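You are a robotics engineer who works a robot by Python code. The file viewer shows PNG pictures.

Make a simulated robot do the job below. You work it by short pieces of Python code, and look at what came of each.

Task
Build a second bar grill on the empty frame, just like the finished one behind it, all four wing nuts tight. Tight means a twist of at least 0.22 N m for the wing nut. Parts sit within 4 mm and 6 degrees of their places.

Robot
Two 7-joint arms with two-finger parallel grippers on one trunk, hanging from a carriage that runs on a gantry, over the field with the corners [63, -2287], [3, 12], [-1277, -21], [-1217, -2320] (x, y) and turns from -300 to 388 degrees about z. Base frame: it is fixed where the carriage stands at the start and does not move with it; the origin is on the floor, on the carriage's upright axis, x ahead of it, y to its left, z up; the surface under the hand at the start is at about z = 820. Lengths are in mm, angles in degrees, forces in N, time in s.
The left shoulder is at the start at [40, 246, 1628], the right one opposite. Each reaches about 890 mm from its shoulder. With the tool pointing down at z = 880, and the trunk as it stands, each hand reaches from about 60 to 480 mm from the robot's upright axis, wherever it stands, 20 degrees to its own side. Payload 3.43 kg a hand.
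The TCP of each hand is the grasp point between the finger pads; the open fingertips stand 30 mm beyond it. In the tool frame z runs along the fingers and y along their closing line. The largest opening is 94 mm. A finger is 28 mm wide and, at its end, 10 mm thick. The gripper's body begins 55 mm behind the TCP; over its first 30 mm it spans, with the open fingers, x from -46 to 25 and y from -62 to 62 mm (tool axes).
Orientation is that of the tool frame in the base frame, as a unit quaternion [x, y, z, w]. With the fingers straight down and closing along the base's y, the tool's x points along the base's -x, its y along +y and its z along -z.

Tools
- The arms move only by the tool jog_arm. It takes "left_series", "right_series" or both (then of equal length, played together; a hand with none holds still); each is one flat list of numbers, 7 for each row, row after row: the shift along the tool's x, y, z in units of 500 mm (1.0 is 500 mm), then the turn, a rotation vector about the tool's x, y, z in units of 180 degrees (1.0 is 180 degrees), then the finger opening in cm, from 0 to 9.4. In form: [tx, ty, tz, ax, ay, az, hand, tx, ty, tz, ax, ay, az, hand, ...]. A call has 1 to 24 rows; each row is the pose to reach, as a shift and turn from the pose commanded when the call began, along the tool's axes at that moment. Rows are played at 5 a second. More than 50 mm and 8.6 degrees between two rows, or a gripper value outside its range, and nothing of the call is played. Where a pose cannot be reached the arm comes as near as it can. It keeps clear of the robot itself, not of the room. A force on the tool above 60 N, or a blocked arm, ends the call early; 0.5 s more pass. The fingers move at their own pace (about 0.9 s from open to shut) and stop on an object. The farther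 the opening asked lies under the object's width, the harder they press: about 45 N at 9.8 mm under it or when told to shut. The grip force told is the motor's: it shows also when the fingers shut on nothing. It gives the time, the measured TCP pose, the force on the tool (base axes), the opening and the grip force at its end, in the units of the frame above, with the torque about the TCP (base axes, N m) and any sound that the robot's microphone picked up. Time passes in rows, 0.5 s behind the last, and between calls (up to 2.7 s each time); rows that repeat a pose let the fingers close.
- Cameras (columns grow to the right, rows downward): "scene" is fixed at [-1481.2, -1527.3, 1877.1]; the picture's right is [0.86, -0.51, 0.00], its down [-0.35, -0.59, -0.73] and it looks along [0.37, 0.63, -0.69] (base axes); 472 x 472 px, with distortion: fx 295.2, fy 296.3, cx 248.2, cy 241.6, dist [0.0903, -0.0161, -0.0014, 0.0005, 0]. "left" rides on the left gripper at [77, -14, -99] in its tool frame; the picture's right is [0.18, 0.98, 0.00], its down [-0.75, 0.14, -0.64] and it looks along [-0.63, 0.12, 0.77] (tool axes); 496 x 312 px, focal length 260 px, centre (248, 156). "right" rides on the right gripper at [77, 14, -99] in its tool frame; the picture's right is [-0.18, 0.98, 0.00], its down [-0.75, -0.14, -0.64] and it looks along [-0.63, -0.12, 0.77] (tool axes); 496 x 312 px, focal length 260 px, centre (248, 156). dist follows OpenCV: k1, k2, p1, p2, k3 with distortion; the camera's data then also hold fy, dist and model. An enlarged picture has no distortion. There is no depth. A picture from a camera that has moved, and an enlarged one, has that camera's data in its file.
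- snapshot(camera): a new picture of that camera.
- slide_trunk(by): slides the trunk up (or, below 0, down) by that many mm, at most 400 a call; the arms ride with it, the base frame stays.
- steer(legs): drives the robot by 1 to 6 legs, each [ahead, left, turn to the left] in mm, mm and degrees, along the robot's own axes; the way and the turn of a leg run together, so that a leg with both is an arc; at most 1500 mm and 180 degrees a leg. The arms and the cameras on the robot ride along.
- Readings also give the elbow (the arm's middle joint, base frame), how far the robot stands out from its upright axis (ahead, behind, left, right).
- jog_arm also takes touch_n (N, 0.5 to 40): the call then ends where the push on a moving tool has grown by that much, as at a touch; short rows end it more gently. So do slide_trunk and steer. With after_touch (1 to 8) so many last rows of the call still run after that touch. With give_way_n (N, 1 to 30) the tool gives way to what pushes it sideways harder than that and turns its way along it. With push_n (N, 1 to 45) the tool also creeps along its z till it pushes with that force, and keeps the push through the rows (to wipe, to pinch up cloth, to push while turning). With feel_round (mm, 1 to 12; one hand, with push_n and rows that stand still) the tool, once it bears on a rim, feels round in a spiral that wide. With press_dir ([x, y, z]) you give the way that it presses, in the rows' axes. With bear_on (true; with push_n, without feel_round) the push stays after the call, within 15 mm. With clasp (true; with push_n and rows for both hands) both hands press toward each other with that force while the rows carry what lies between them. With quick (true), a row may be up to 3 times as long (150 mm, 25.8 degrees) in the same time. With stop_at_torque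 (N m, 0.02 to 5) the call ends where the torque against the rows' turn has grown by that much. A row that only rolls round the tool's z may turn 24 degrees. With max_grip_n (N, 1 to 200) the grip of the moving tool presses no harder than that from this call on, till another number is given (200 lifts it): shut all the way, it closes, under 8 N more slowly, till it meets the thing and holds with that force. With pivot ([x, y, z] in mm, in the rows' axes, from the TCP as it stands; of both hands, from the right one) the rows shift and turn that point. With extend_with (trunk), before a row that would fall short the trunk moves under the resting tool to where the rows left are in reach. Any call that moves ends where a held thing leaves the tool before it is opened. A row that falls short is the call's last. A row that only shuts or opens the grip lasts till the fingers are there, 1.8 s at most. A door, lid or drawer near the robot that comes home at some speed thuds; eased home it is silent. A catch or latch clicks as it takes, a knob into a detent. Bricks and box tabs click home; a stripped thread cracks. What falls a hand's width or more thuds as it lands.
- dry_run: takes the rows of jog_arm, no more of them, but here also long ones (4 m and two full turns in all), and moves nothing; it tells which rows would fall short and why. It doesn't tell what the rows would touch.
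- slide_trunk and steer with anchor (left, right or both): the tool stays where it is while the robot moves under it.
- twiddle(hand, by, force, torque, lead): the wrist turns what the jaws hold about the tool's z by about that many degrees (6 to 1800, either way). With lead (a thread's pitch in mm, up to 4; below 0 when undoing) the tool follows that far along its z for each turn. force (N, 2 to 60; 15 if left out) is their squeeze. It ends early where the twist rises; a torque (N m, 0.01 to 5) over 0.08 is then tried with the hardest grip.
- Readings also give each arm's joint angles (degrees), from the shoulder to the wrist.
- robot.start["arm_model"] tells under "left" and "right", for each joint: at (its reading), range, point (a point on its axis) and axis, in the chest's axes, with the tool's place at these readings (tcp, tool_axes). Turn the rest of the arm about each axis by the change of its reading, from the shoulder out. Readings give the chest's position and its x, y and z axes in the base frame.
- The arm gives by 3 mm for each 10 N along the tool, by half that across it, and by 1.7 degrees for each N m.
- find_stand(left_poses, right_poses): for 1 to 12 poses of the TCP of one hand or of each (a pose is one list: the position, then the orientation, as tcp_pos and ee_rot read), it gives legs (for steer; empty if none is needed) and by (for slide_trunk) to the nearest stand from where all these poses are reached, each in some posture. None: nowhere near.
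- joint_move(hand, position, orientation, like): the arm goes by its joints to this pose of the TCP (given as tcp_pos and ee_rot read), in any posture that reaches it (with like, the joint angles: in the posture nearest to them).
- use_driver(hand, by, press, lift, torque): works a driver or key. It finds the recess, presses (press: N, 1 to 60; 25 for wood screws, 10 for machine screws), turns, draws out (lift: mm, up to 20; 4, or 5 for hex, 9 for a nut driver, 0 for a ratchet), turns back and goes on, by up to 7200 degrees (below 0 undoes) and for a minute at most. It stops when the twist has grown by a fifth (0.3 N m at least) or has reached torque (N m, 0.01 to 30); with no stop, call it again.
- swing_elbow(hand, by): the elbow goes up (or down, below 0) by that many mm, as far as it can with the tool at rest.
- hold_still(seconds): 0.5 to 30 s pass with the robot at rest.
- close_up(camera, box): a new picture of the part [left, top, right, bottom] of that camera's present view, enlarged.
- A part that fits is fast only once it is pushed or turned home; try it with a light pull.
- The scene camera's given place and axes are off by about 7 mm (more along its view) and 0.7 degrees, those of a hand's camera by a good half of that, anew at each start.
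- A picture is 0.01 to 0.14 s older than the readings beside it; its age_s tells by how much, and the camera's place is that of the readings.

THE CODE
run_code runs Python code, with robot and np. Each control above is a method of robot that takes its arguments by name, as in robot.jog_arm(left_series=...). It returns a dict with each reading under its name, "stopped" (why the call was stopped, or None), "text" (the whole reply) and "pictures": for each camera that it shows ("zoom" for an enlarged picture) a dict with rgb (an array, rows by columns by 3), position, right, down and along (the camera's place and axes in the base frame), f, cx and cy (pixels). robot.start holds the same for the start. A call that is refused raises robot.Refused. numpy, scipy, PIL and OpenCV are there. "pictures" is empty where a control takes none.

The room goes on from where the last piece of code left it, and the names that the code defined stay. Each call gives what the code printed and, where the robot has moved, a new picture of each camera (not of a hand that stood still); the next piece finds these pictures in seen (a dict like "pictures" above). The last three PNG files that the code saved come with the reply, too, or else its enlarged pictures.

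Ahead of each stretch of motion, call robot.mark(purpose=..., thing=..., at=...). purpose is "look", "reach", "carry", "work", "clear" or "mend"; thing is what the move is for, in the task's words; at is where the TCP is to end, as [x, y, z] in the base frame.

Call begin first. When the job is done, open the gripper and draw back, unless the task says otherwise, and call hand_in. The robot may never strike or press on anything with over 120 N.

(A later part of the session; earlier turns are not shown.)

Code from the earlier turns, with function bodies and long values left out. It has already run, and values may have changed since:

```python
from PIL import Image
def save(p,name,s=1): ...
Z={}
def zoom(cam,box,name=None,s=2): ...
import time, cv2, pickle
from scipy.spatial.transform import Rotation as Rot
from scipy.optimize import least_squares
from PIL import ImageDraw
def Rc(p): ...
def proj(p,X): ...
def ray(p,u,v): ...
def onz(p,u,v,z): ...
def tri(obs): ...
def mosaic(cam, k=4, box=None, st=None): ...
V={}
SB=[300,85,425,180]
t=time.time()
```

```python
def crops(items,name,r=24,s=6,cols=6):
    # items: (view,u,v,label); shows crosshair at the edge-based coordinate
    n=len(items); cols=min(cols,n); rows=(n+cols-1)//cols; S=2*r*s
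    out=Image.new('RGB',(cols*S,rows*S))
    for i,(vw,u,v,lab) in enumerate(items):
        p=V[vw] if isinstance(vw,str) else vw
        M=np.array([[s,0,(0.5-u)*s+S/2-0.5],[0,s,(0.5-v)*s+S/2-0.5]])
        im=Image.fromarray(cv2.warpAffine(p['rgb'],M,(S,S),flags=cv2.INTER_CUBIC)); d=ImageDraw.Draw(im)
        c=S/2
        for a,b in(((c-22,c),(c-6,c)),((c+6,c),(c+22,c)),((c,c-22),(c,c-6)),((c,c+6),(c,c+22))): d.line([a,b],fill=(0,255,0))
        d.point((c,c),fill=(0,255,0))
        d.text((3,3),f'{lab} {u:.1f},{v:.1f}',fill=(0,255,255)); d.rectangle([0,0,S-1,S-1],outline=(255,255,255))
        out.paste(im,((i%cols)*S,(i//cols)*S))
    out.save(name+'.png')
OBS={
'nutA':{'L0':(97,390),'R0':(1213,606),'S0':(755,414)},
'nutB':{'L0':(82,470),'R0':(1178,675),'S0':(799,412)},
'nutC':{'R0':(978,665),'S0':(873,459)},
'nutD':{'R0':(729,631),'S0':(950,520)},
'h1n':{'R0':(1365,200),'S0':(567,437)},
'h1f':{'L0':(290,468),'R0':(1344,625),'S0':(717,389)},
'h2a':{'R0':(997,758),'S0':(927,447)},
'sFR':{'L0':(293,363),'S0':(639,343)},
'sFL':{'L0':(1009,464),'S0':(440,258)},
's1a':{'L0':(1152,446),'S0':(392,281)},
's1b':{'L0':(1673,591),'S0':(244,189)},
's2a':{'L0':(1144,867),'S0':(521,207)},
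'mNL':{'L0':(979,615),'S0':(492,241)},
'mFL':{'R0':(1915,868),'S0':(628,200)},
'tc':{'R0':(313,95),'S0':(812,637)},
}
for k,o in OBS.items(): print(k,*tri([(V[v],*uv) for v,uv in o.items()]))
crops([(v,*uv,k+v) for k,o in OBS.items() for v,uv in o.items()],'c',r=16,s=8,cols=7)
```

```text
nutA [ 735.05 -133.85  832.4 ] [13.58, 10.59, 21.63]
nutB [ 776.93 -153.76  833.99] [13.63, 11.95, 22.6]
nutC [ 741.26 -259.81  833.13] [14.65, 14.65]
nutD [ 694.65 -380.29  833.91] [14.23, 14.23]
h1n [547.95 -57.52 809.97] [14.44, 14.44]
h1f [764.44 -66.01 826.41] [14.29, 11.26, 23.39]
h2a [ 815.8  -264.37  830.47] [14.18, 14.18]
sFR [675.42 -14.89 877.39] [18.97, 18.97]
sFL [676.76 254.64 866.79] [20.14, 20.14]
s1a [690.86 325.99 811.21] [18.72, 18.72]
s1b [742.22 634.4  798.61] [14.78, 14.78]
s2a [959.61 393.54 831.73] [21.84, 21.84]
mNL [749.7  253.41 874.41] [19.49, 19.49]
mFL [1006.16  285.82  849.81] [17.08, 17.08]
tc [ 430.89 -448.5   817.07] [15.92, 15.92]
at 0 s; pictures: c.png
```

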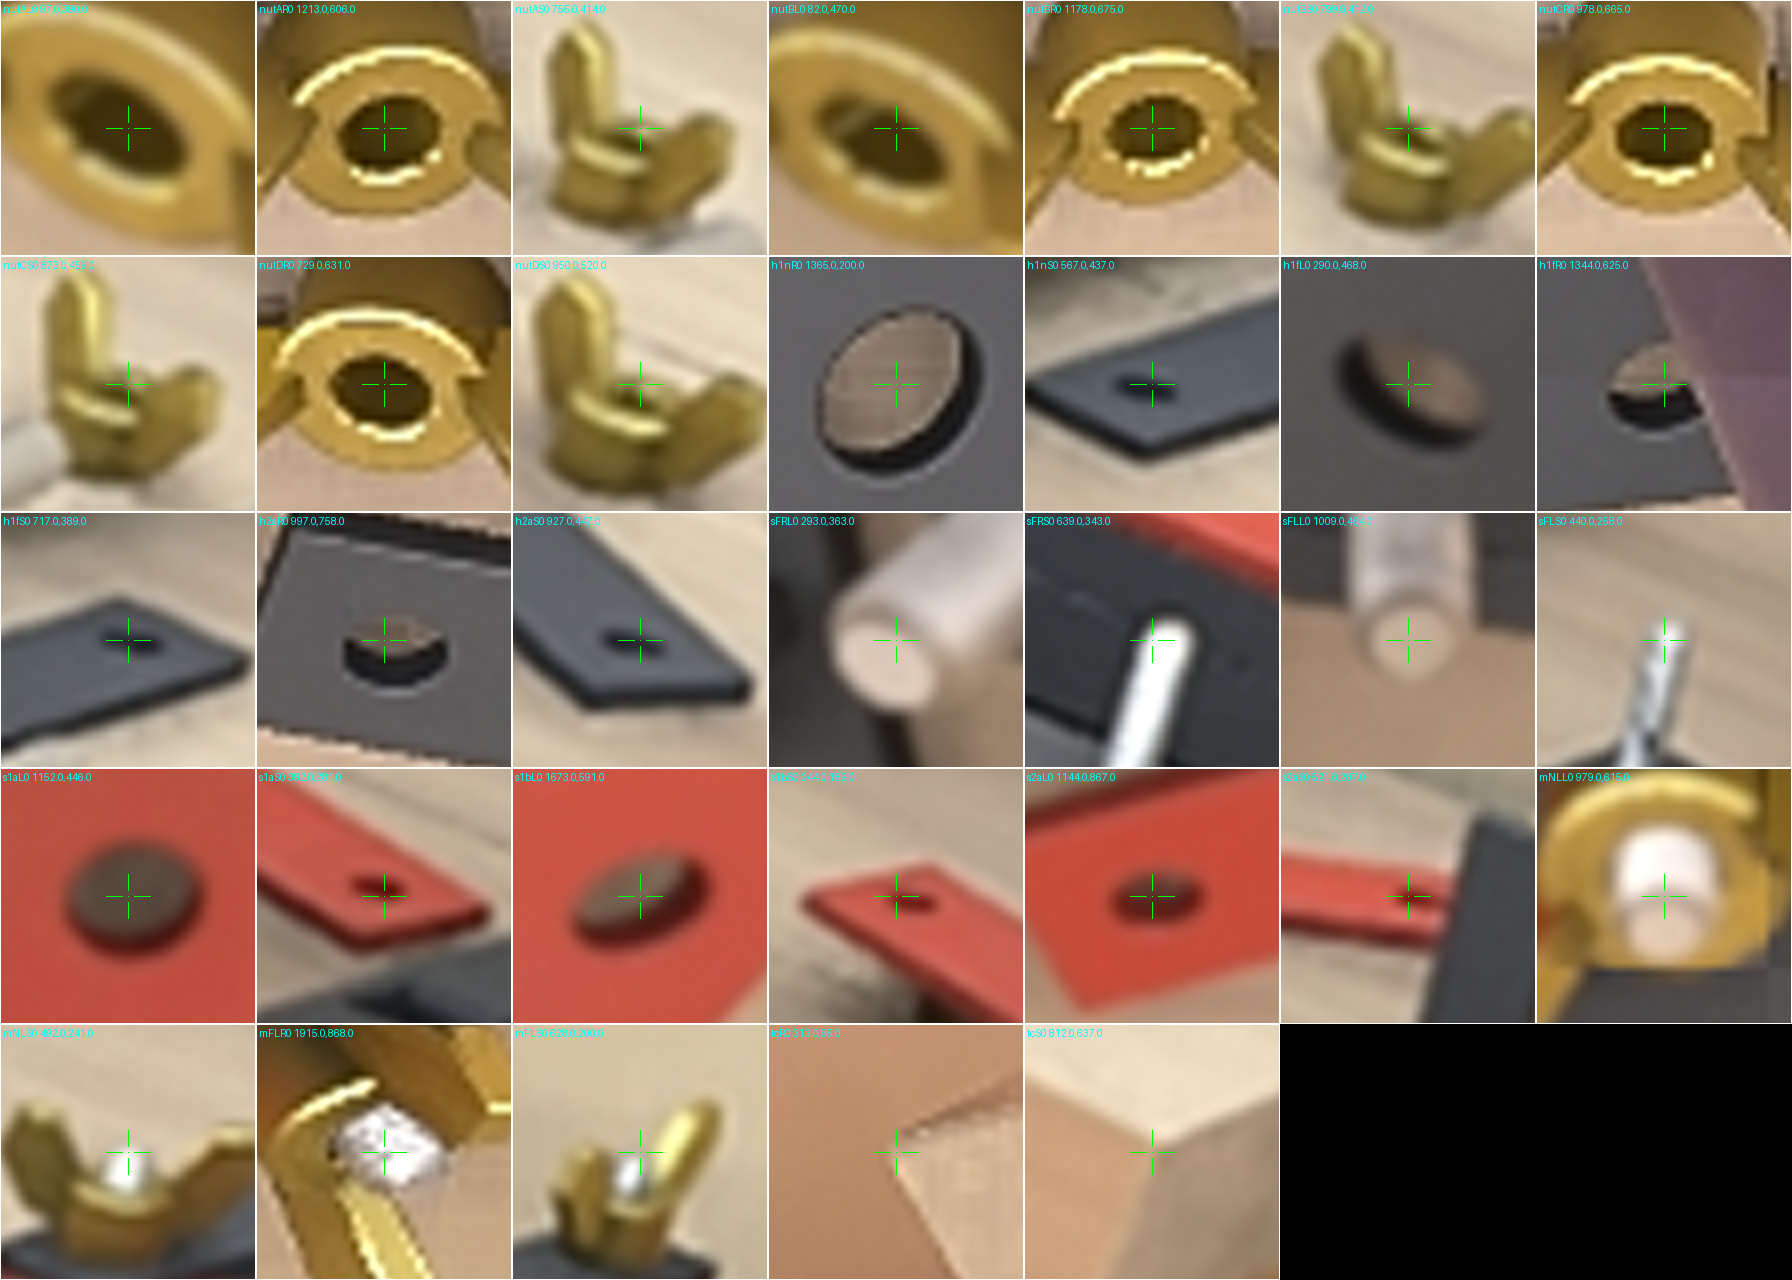

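```python
def Rq(q): return Rot.from_quat(q).as_matrix()
for k in('L0','R0'):
    p=V[k]; R=Rq(p['q']); print(k,R.T@(p['position']-p['tcp'])); print((R.T@Rc(p)).round(4).T*100)
# repeated readings while resting
for i in range(3):
    s=robot.snapshot(camera='left'); print({k:v for k,v in s.items() if k in('left_tcp_pos','left_ee_rot','time_s')}, s['pictures']['left']['position'],s['pictures']['left']['along']*100)
print(s.keys())
it=[]
for k in('L0','R0'):
    p=V[k]; R=Rq(p['q'])
    for x in(14,-14):
        for y in(-47,47):
            uv=proj(p,p['tcp']+R@np.array([x,y,30.])); it.append((k,*uv,f'{k} {x},{y}'))
crops(it,'c',r=70,s=3,cols=4)
```

```text
L0 [ 78.7 -14.5 -98.3]
[[ 18.4   98.29  -0.04]
 [-75.33  14.07 -64.25]
 [-63.15  11.85  76.63]]
R0 [  77.3    14.3  -100.75]
[[-18.27  98.32  -0.  ]
 [-75.52 -14.03 -64.03]
 [-62.95 -11.7   76.81]]
{} [ 474.1  194.  1238.9] [ 63.15  11.84 -76.64]
{} [ 474.1  194.  1238.9] [ 63.15  11.84 -76.64]
{} [ 474.1  194.  1238.9] [ 63.15  11.84 -76.64]
dict_keys(['stopped', 'text', 'taken', 'pictures'])
at 0 s; pictures: c.png
```

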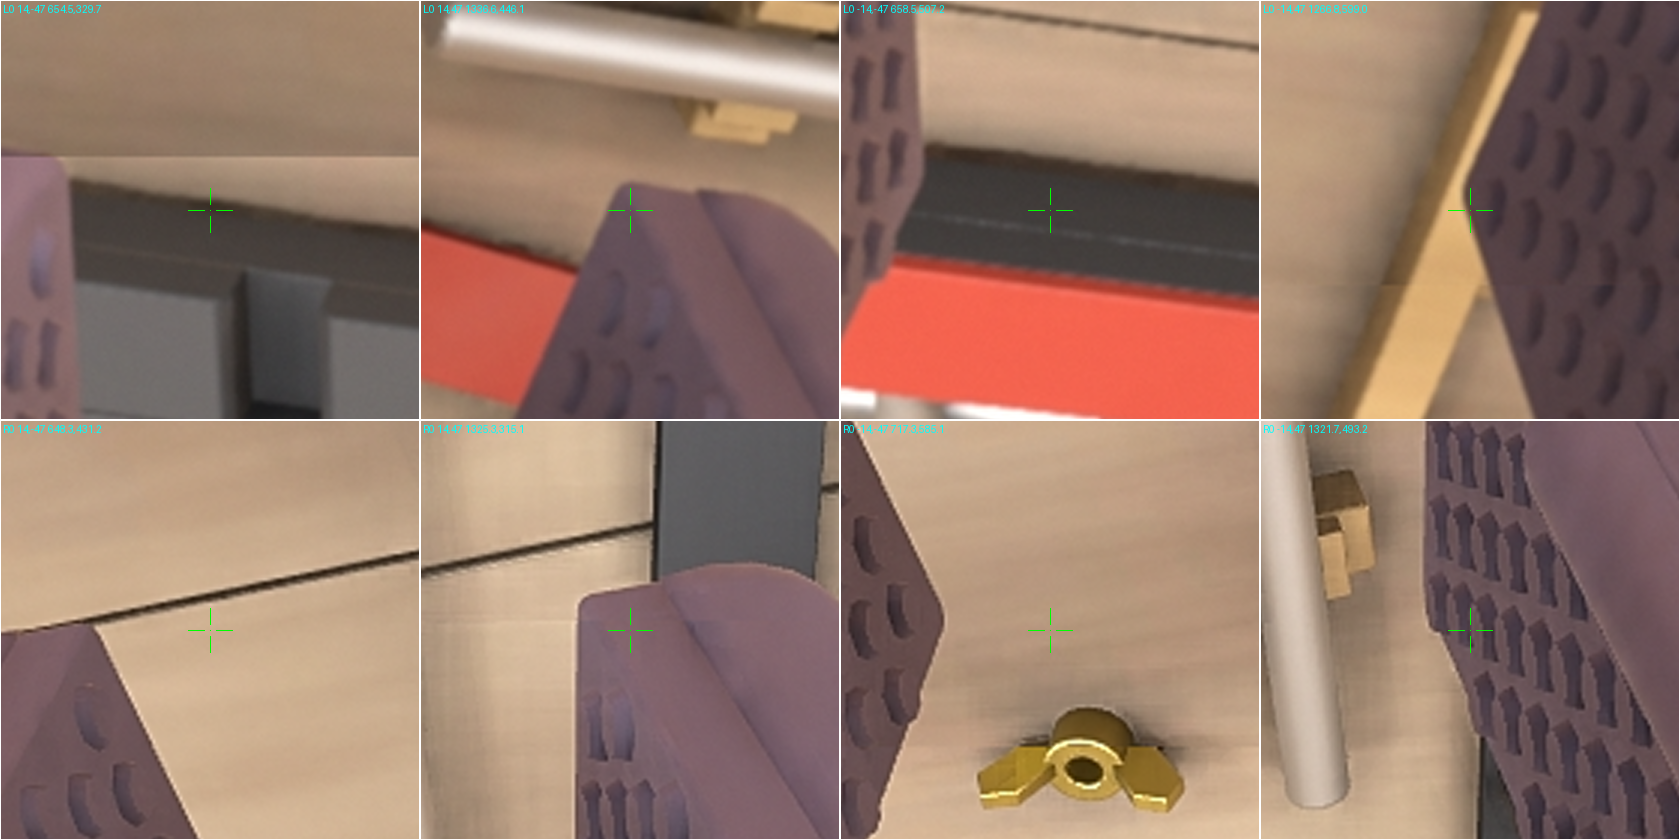

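```python
GOB={ # gripper-fixed features: name -> view -> uv ; sign gives tool y side
('scrO',-1):{'L0':(231,924),'R0':(253,1016)},
('scrI',-1):{'L0':(603,960),'R0':(515,985)},
('scrI',1):{'L0':(1395,1037),'R0':(1231,903)},
('scrO',1):{'L0':(1681,1066),'R0':(1564,866)},
('tipN',-1):{'L0':(607,312),'R0':(610,428)},
('tipN',1):{'L0':(1335,436),'R0':(1308,304)},
('tipF',-1):{'L0':(616,496),'R0':(682,580)},
('tipF',1):{'L0':(1265,593),'R0':(1309,490)},
}
crops([(v,*uv,str(k)+v) for k,o in GOB.items() for v,uv in o.items()],'c',r=32,s=5,cols=4)
```

```text
at 0 s; pictures: c.png
```

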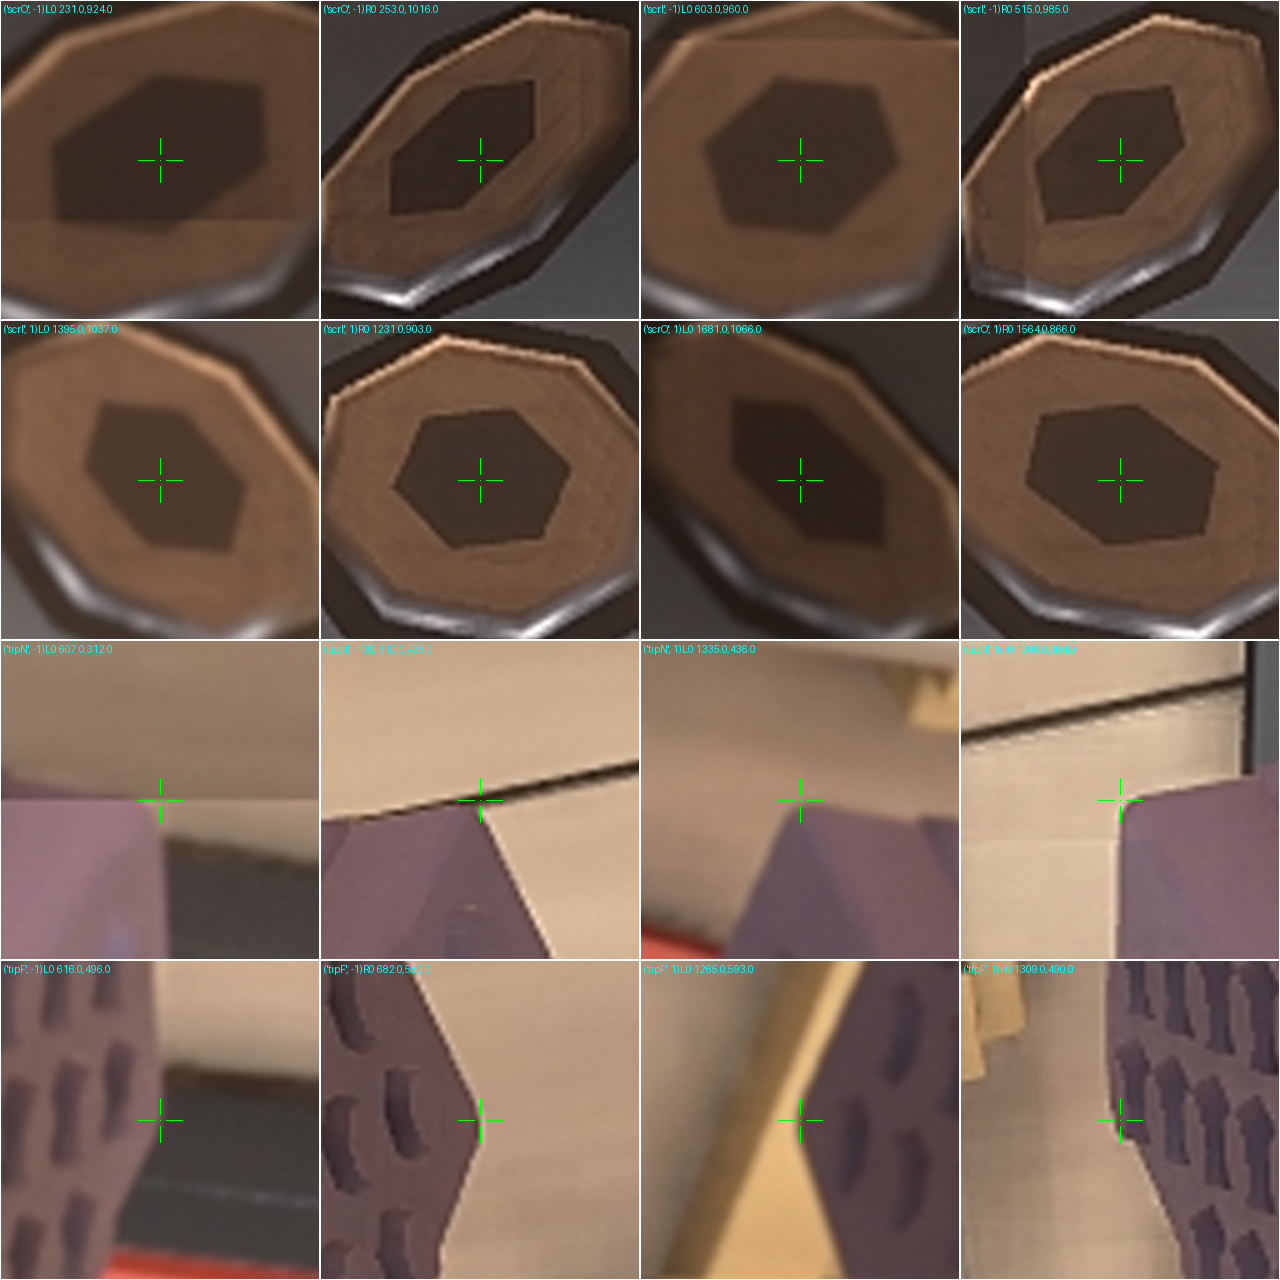

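```python
GOB[('scrO',-1)]={'L0':(231,923),'R0':(249.5,1013.6)}
GOB[('scrI',-1)]={'L0':(603.2,959.2),'R0':(513,984)}
GOB[('scrI',1)]={'L0':(1396,1036.4),'R0':(1231.5,902.6)}
GOB[('scrO',1)]={'L0':(1682.6,1064.4),'R0':(1564.2,865)}
OBS.update({
'nutA':{'L0':(96,390),'R0':(1213.6,607),'S0':(752.5,414.5)},
'nutB':{'L0':(80.5,470.5),'R0':(1178.6,675.6),'S0':(798.5,412.5)},
'nutC':{'R0':(978,666.3),'S0':(871,459.8)},
'nutD':{'R0':(728.5,632.3),'S0':(949,521)},
'h1n':{'R0':(1365.3,200.8),'S0':(566.3,437.4)},
'h1f':{'L0':(290.3,468.7),'R0':(1343.5,625.5),'S0':(717.5,389.2)},
'h2a':{'R0':(998.3,759.3),'S0':(926.3,447.4)},
'sFR':{'L0':(291.8,366),'S0':(641,341.5)},
'sFL':{'L0':(1009.2,464.8),'S0':(440.6,256)},
's1a':{'L0':(1152.7,446.5),'S0':(391.5,280)},
's1b':{'L0':(1674.5,591.5),'S0':(245.3,189.8)},
's2a':{'L0':(1144,867.2),'S0':(522.5,207.2)},
'mNL':{'L0':(979,619),'S0':(492,240.5)},
'mFL':{'R0':(1917,869),'S0':(627.3,201)},
'tc':{'R0':(312,95.5),'S0':(812.5,636.5)},
})
HE0={'left':(np.array([77,-14,-99.]),Rc({'right':[.1835,.983,0],'down':[-.754,.1406,-.6415],'along':[-.6305,.1177,.767]})),
     'right':(np.array([77,14,-99.]),Rc({'right':[-.1835,.983,0],'down':[-.754,-.1406,-.6415],'along':[-.6305,-.1177,.767]}))}
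CAL={'left':np.zeros(6),'right':np.zeros(6),'scene':np.zeros(6)}
DV={}
def rv(a): return Rot.from_rotvec(np.radians(a)).as_matrix()
def he(cam,c=None):
    c=CAL[cam] if c is None else c
    return HE0[cam][0]+c[:3], rv(c[3:])@HE0[cam][1]
def campose(p,c=None,d=None):
    c=CAL[p['cam']] if c is None else c
    if p['cam']=='scene': return p['position']+c[:3], rv(c[3:])@Rc(p)
    d=np.zeros(6) if d is None else d
    R=rv(d[3:])@Rq(p['q']); t,Rh=he(p['cam'],c)
    return p['tcp']+d[:3]+R@t, R@Rh
def cal(k):
    p=V[k]; o,R=campose(p,d=DV.get(k)); q=dict(p); q.update(position=o,right=R[:,0],down=R[:,1],along=R[:,2]); return q
def toolcam(k):
    p=V[k]; o,R=he(p['cam']); q=dict(p); q.update(position=o,right=R[:,0],down=R[:,1],along=R[:,2]); return q
def pj(o,R,p,X):
    c=(X-o)@R; return np.array([p['f']*c[0]/c[2]+p['cx'],p['f']*c[1]/c[2]+p['cy']])
PT={}; GP={'scrO':np.array([25,40,-65.]),'scrI':np.array([25,25,-65.]),'tipN':np.array([14,49,30.]),'tipF':np.array([-14,49,30.])}
EXTRA=[]
def BA(verbose=True,sp=0.6,sr=0.08):
    names=[k for k in OBS if len(OBS[k])>1]; hv=sorted({v for k in names for v in OBS[k] if V[v]['cam']!='scene'}); gn=list(GP)
    for k in names:
        if k not in PT: PT[k]=tri([(cal(v),*uv) for v,uv in OBS[k].items()])[0]
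    x0=np.concatenate([CAL['left'],CAL['right'],CAL['scene']]+[DV.get(v,np.zeros(6)) for v in hv]+[PT[k] for k in names]+[GP[g] for g in gn])
    def un(x):
        C={'left':x[:6],'right':x[6:12],'scene':x[12:18]}; i=18
        D={v:x[i+6*j:i+6*j+6] for j,v in enumerate(hv)}; i+=6*len(hv)
        P={k:x[i+3*j:i+3*j+3] for j,k in enumerate(names)}; i+=3*len(names)
        G={g:x[i+3*j:i+3*j+3] for j,g in enumerate(gn)}
        return C,D,P,G
    allv={v for k in names for v in OBS[k]}
    def res(x,lab=False):
        C,D,P,G=un(x); r=[];L=[]
        cp={v:campose(V[v],C[V[v]['cam']],D.get(v)) for v in allv}
        for k in names:
            for v,uv in OBS[k].items():
                e=(pj(*cp[v],V[v],P[k])-uv)/(0.7 if V[v]['cam']=='scene' else 1.0); r+=list(e); L.append((k,v,e))
        H={c:he(c,C[c]) for c in('left','right')}
        for (g,s),o in GOB.items():
            for v,uv in o.items():
                e=(pj(*H[V[v]['cam']],V[v],G[g]*[1,s,1])-uv)/(1.0 if g[:3]=='scr' else 3.); r+=list(e); L.append(((g,s),v,e))
        if lab: return L
        for c in('left','right'): r+=list(C[c][:3]/3.)+list(C[c][3:]/0.4)
        r+=list(C['scene'][:3]/8.)+list(C['scene'][3:]/0.7)
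        for v in hv: r+=list(D[v][:3]/sp)+list(D[v][3:]/sr)
        r+=[(G['tipN'][0]+G['tipF'][0])/0.5,(G['tipN'][1]-G['tipF'][1])/0.2,(G['tipN'][2]-G['tipF'][2])/0.5,(G['tipN'][2]-30)/1.5]
        for f in EXTRA: r+=list(f(P))
        return np.array(r)
    s=least_squares(res,x0,loss='soft_l1',f_scale=2.,x_scale=1.0)
    C,D,P,G=un(s.x); CAL.update(C);DV.update(D);PT.update(P);GP.update(G)
    cov=np.linalg.inv(s.jac.T@s.jac); sd=np.sqrt(np.diag(cov))
    if verbose:
        print('cost',s.cost,len(s.fun)-len(s.x))
        for i,c in enumerate(C): print(c,C[c],'+-',sd[6*i:6*i+6])
        for v in D: print(v,D[v])
        for g in G: print(g,G[g])
        for k,v,e in res(s.x,True):
            if np.abs(e).max()>2: print('  big',k,v,e)
    return un(sd)[2]
sd=BA()
for k in PT: print(k,PT[k],sd[k])
```

```text
cost 9.696763130906755 45
left [-0.99  3.16  2.53 -0.1   0.1   0.12] +- [1.36 0.32 1.96 0.07 0.24 0.1 ]
right [ 0.13  3.71 -1.84 -0.24 -0.43  0.12] +- [1.38 0.49 2.01 0.08 0.23 0.11]
scene [-0.09 -1.18  5.3   0.06 -0.26 -0.62] +- [6.89 5.77 7.64 0.12 0.2  0.1 ]
L0 [-0.28 -0.01  0.08 -0.01  0.01 -0.01]
R0 [ 0.28  0.02 -0.11  0.   -0.02 -0.02]
scrO [ 25.2   39.99 -66.09]
scrI [ 25.24  21.93 -66.12]
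tipN [14.06 48.78 30.04]
tipF [-14.04  48.83  29.93]
  big ('tipF', 1) R0 [-0.43 -2.1 ]
nutA [ 748.56 -138.5   833.09] [2.27 1.   2.78]
nutB [ 792.86 -159.58  833.29] [2.39 1.07 2.86]
nutC [ 766.65 -266.02  832.06] [2.48 1.19 2.98]
nutD [ 717.17 -389.59  832.98] [2.29 1.43 2.9 ]
h1n [555.8  -69.1  827.42] [1.96 0.96 2.88]
h1f [779.48 -70.8  827.17] [2.33 0.97 2.84]
h2a [ 848.38 -270.08  826.68] [2.79 1.29 3.1 ]
sFR [693.86 -25.22 879.52] [2.03 0.92 2.68]
sFL [687.65 244.35 879.04] [2.1  0.96 2.92]
s1a [696.9  312.21 828.32] [2.27 1.21 3.08]
s1b [721.91 579.95 840.6 ] [2.66 2.68 3.42]
s2a [991.02 391.35 829.2 ] [4.29 2.18 3.61]
mNL [767.58 246.16 879.74] [2.4  1.05 2.97]
mFL [980.22 244.67 883.67] [8.11 5.73 4.57]
tc [ 444.72 -455.53  821.38] [1.95 1.57 2.69]
at 0 s; pictures: none, as the robot has not moved
```

```python
def ortho(k,z,xr,yr,s=2,grid=50,name=None,marks=None):
    # map: up = +x, left = +y
    p=cal(k) if isinstance(k,str) else k
    H=int((xr[1]-xr[0])*s);W=int((yr[1]-yr[0])*s)
    X=xr[1]-(np.arange(H)+.5)/s; Y=yr[1]-(np.arange(W)+.5)/s
    P=np.stack([np.repeat(X[:,None],W,1),np.repeat(Y[None],H,0),np.full((H,W),float(z))],-1)
    uv=proj(p,P)-0.5; uv[((P-p['position'])@p['along'])<0]=-9
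    im=Image.fromarray(cv2.remap(p['rgb'],uv[...,0].astype('f4'),uv[...,1].astype('f4'),cv2.INTER_CUBIC))
    d=ImageDraw.Draw(im,'RGBA')
    if grid:
        for x in np.arange(np.ceil(xr[0]/grid)*grid,xr[1],grid):
            d.line([(0,(xr[1]-x)*s),(W,(xr[1]-x)*s)],fill=(0,255,255,70)); d.text((2,(xr[1]-x)*s+1),f'{x:.0f}',fill=(0,0,255))
        for y in np.arange(np.ceil(yr[0]/grid)*grid,yr[1],grid):
            d.line([((yr[1]-y)*s,0),((yr[1]-y)*s,H)],fill=(0,255,255,70)); d.text(((yr[1]-y)*s+2,2),f'{y:.0f}',fill=(0,0,255))
    for m in (marks or []):
        u=(yr[1]-m[1])*s;v=(xr[1]-m[0])*s; d.line([(u-6,v),(u+6,v)],fill=(0,255,0));d.line([(u,v-6),(u,v+6)],fill=(0,255,0))
    if name: im.save(name+'.png')
    return im
ortho('S0',826,(400,1100),(-480,720),1.5,name='a')
ortho('L0',840,(450,1050),(-200,720),2,name='b')
ortho('R0',840,(420,900),(-480,250),2.5,name='c')
```

```text
at 0 s; pictures: a.png, b.png, c.png
```

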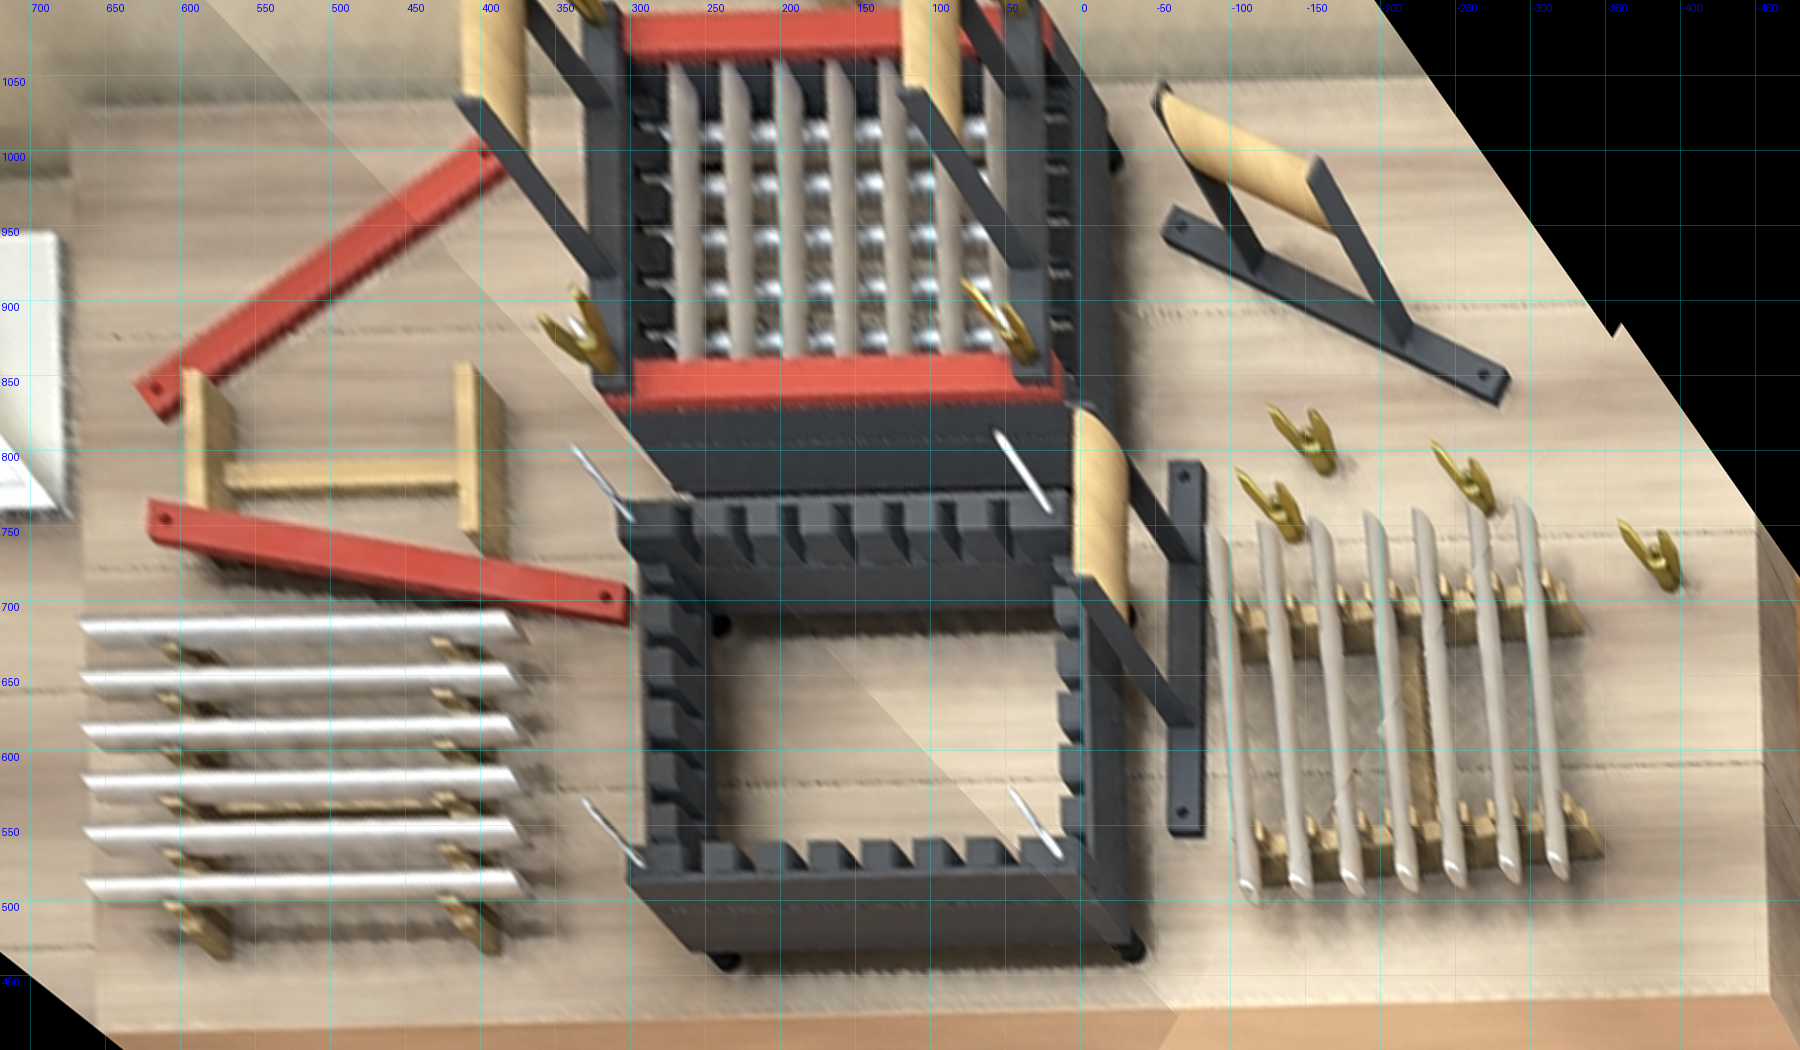

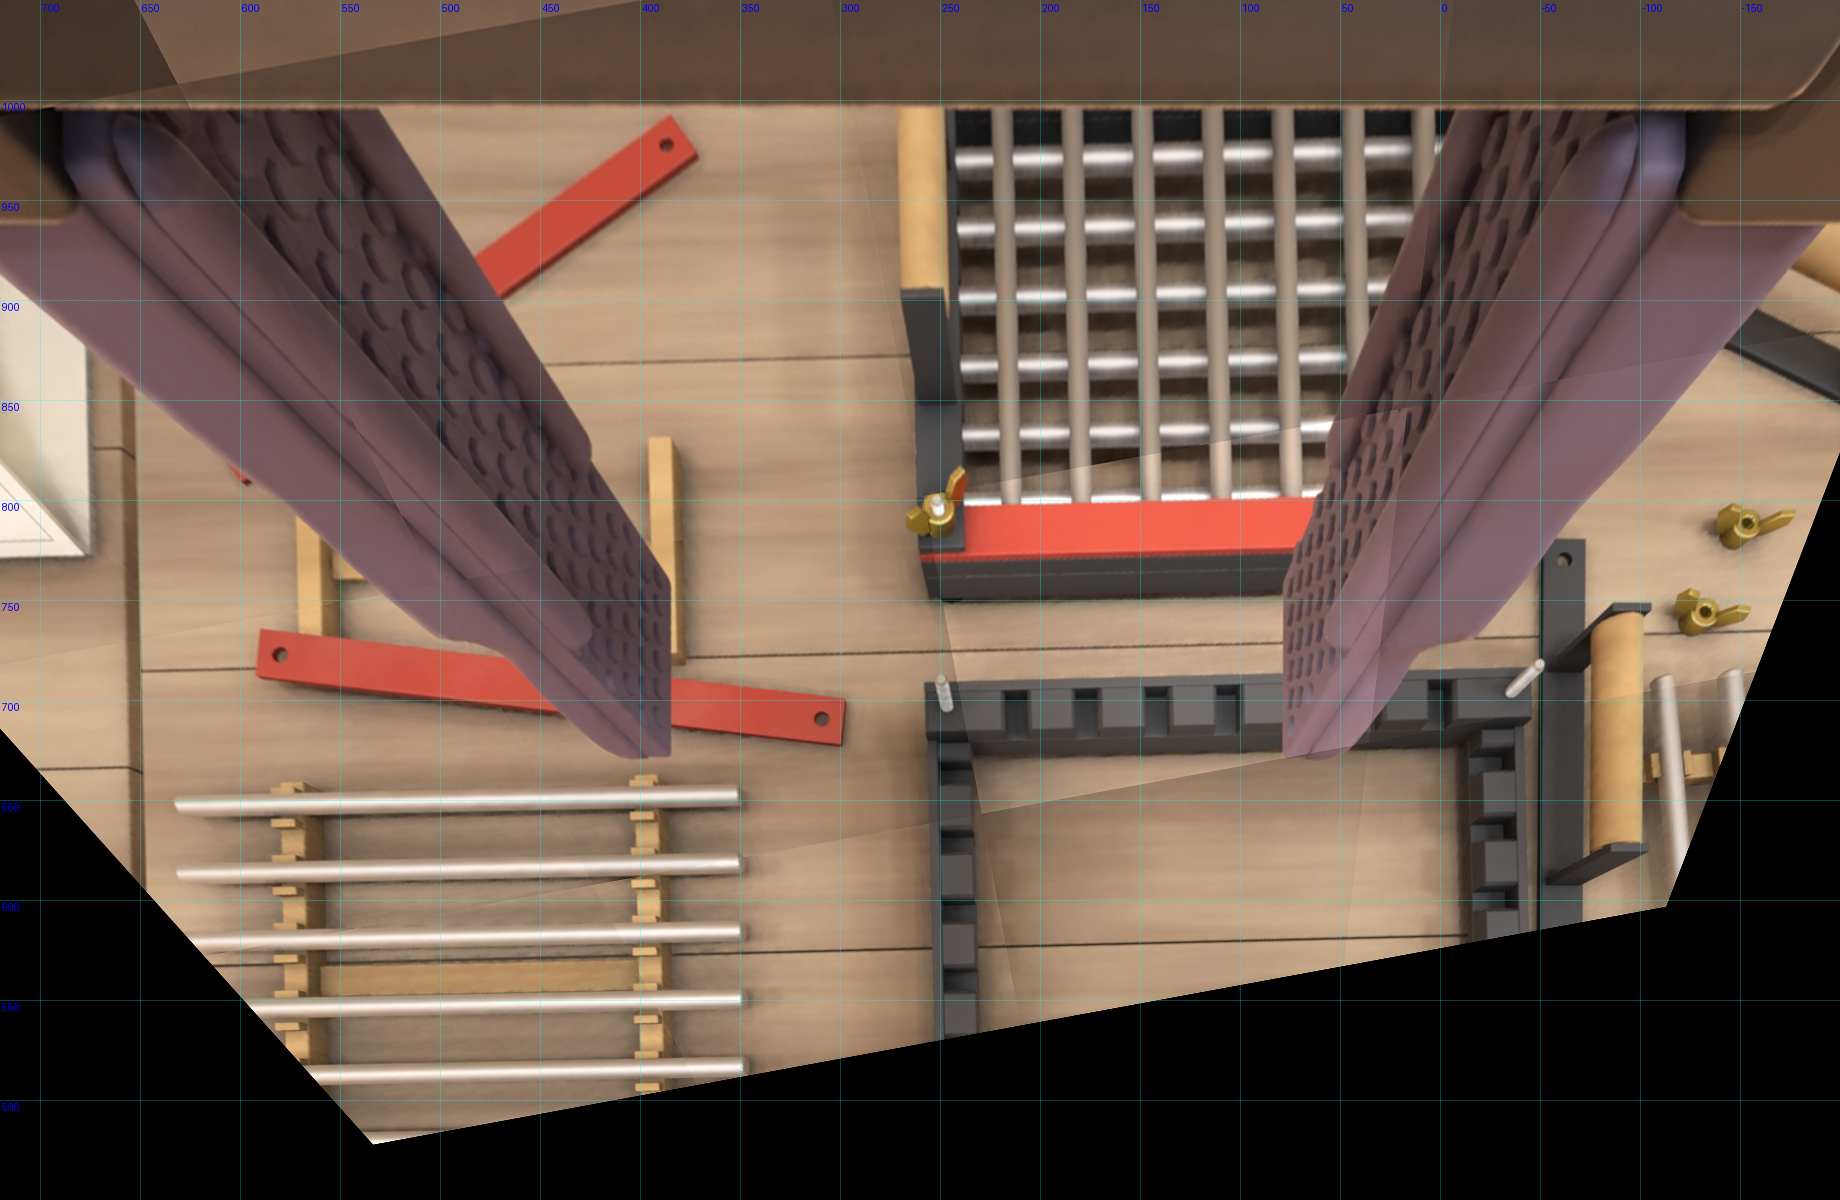

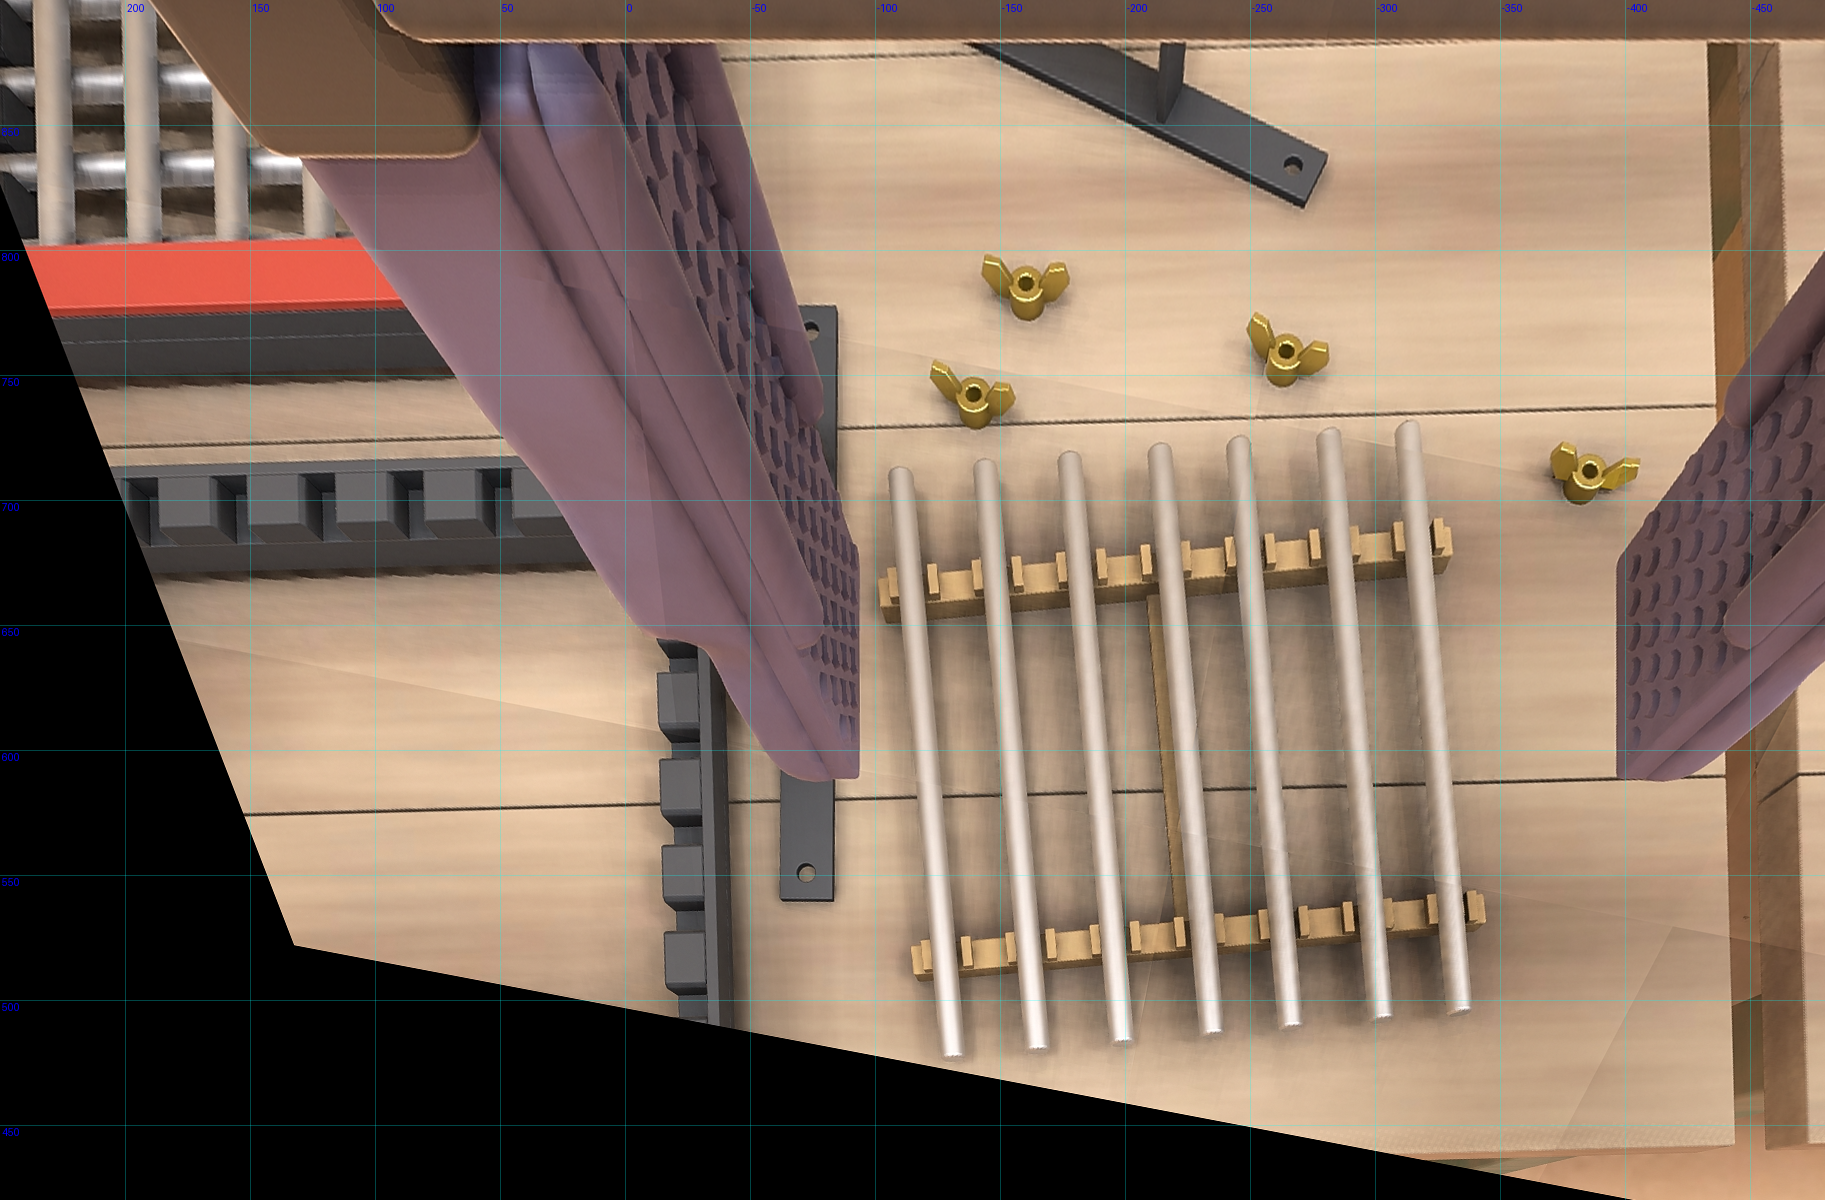

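```python
def view(k,box,name,s=2,grid=20,pts=None,lines=None):
    p=V[k] if isinstance(k,str) else k
    W=int((box[2]-box[0])*s);H=int((box[3]-box[1])*s)
    M=np.array([[s,0,(0.5-box[0])*s-0.5],[0,s,(0.5-box[1])*s-0.5]])
    im=Image.fromarray(cv2.warpAffine(p['rgb'],M,(W,H),flags=cv2.INTER_CUBIC)); d=ImageDraw.Draw(im,'RGBA')
    if grid:
        for x in range(int(np.ceil(box[0]/grid)*grid),int(box[2]),grid): d.line([((x-box[0])*s,0),((x-box[0])*s,8)],fill=(0,255,255)); d.text(((x-box[0])*s+2,8),str(x),fill=(0,0,255))
        for y in range(int(np.ceil(box[1]/grid)*grid),int(box[3]),grid): d.line([(0,(y-box[1])*s),(8,(y-box[1])*s)],fill=(0,255,255)); d.text((9,(y-box[1])*s),str(y),fill=(0,0,255))
    for u,v in (pts if pts is not None else []):
        u=(u-box[0])*s;v=(v-box[1])*s; d.line([(u-5,v),(u+5,v)],fill=(0,255,0));d.line([(u,v-5),(u,v+5)],fill=(0,255,0))
    for L in (lines if lines is not None else []):
        d.line([((u-box[0])*s,(v-box[1])*s) for u,v in L],fill=(0,255,0,200))
    im.save(name+'.png')
def gam(p,g=0.6):
    q=dict(p); q['rgb']=(255*(p['rgb']/255.)**g).astype(np.uint8); return q
view(gam(V['S0']),[260,245,670,460],'a',4.5)
view(gam(V['L0']),[600,150,1150,490],'b',3.4)
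view(gam(V['L0']),[200,0,560,400],'c',3.2)
```

```text
at 0 s; pictures: a.png, b.png, c.png
```

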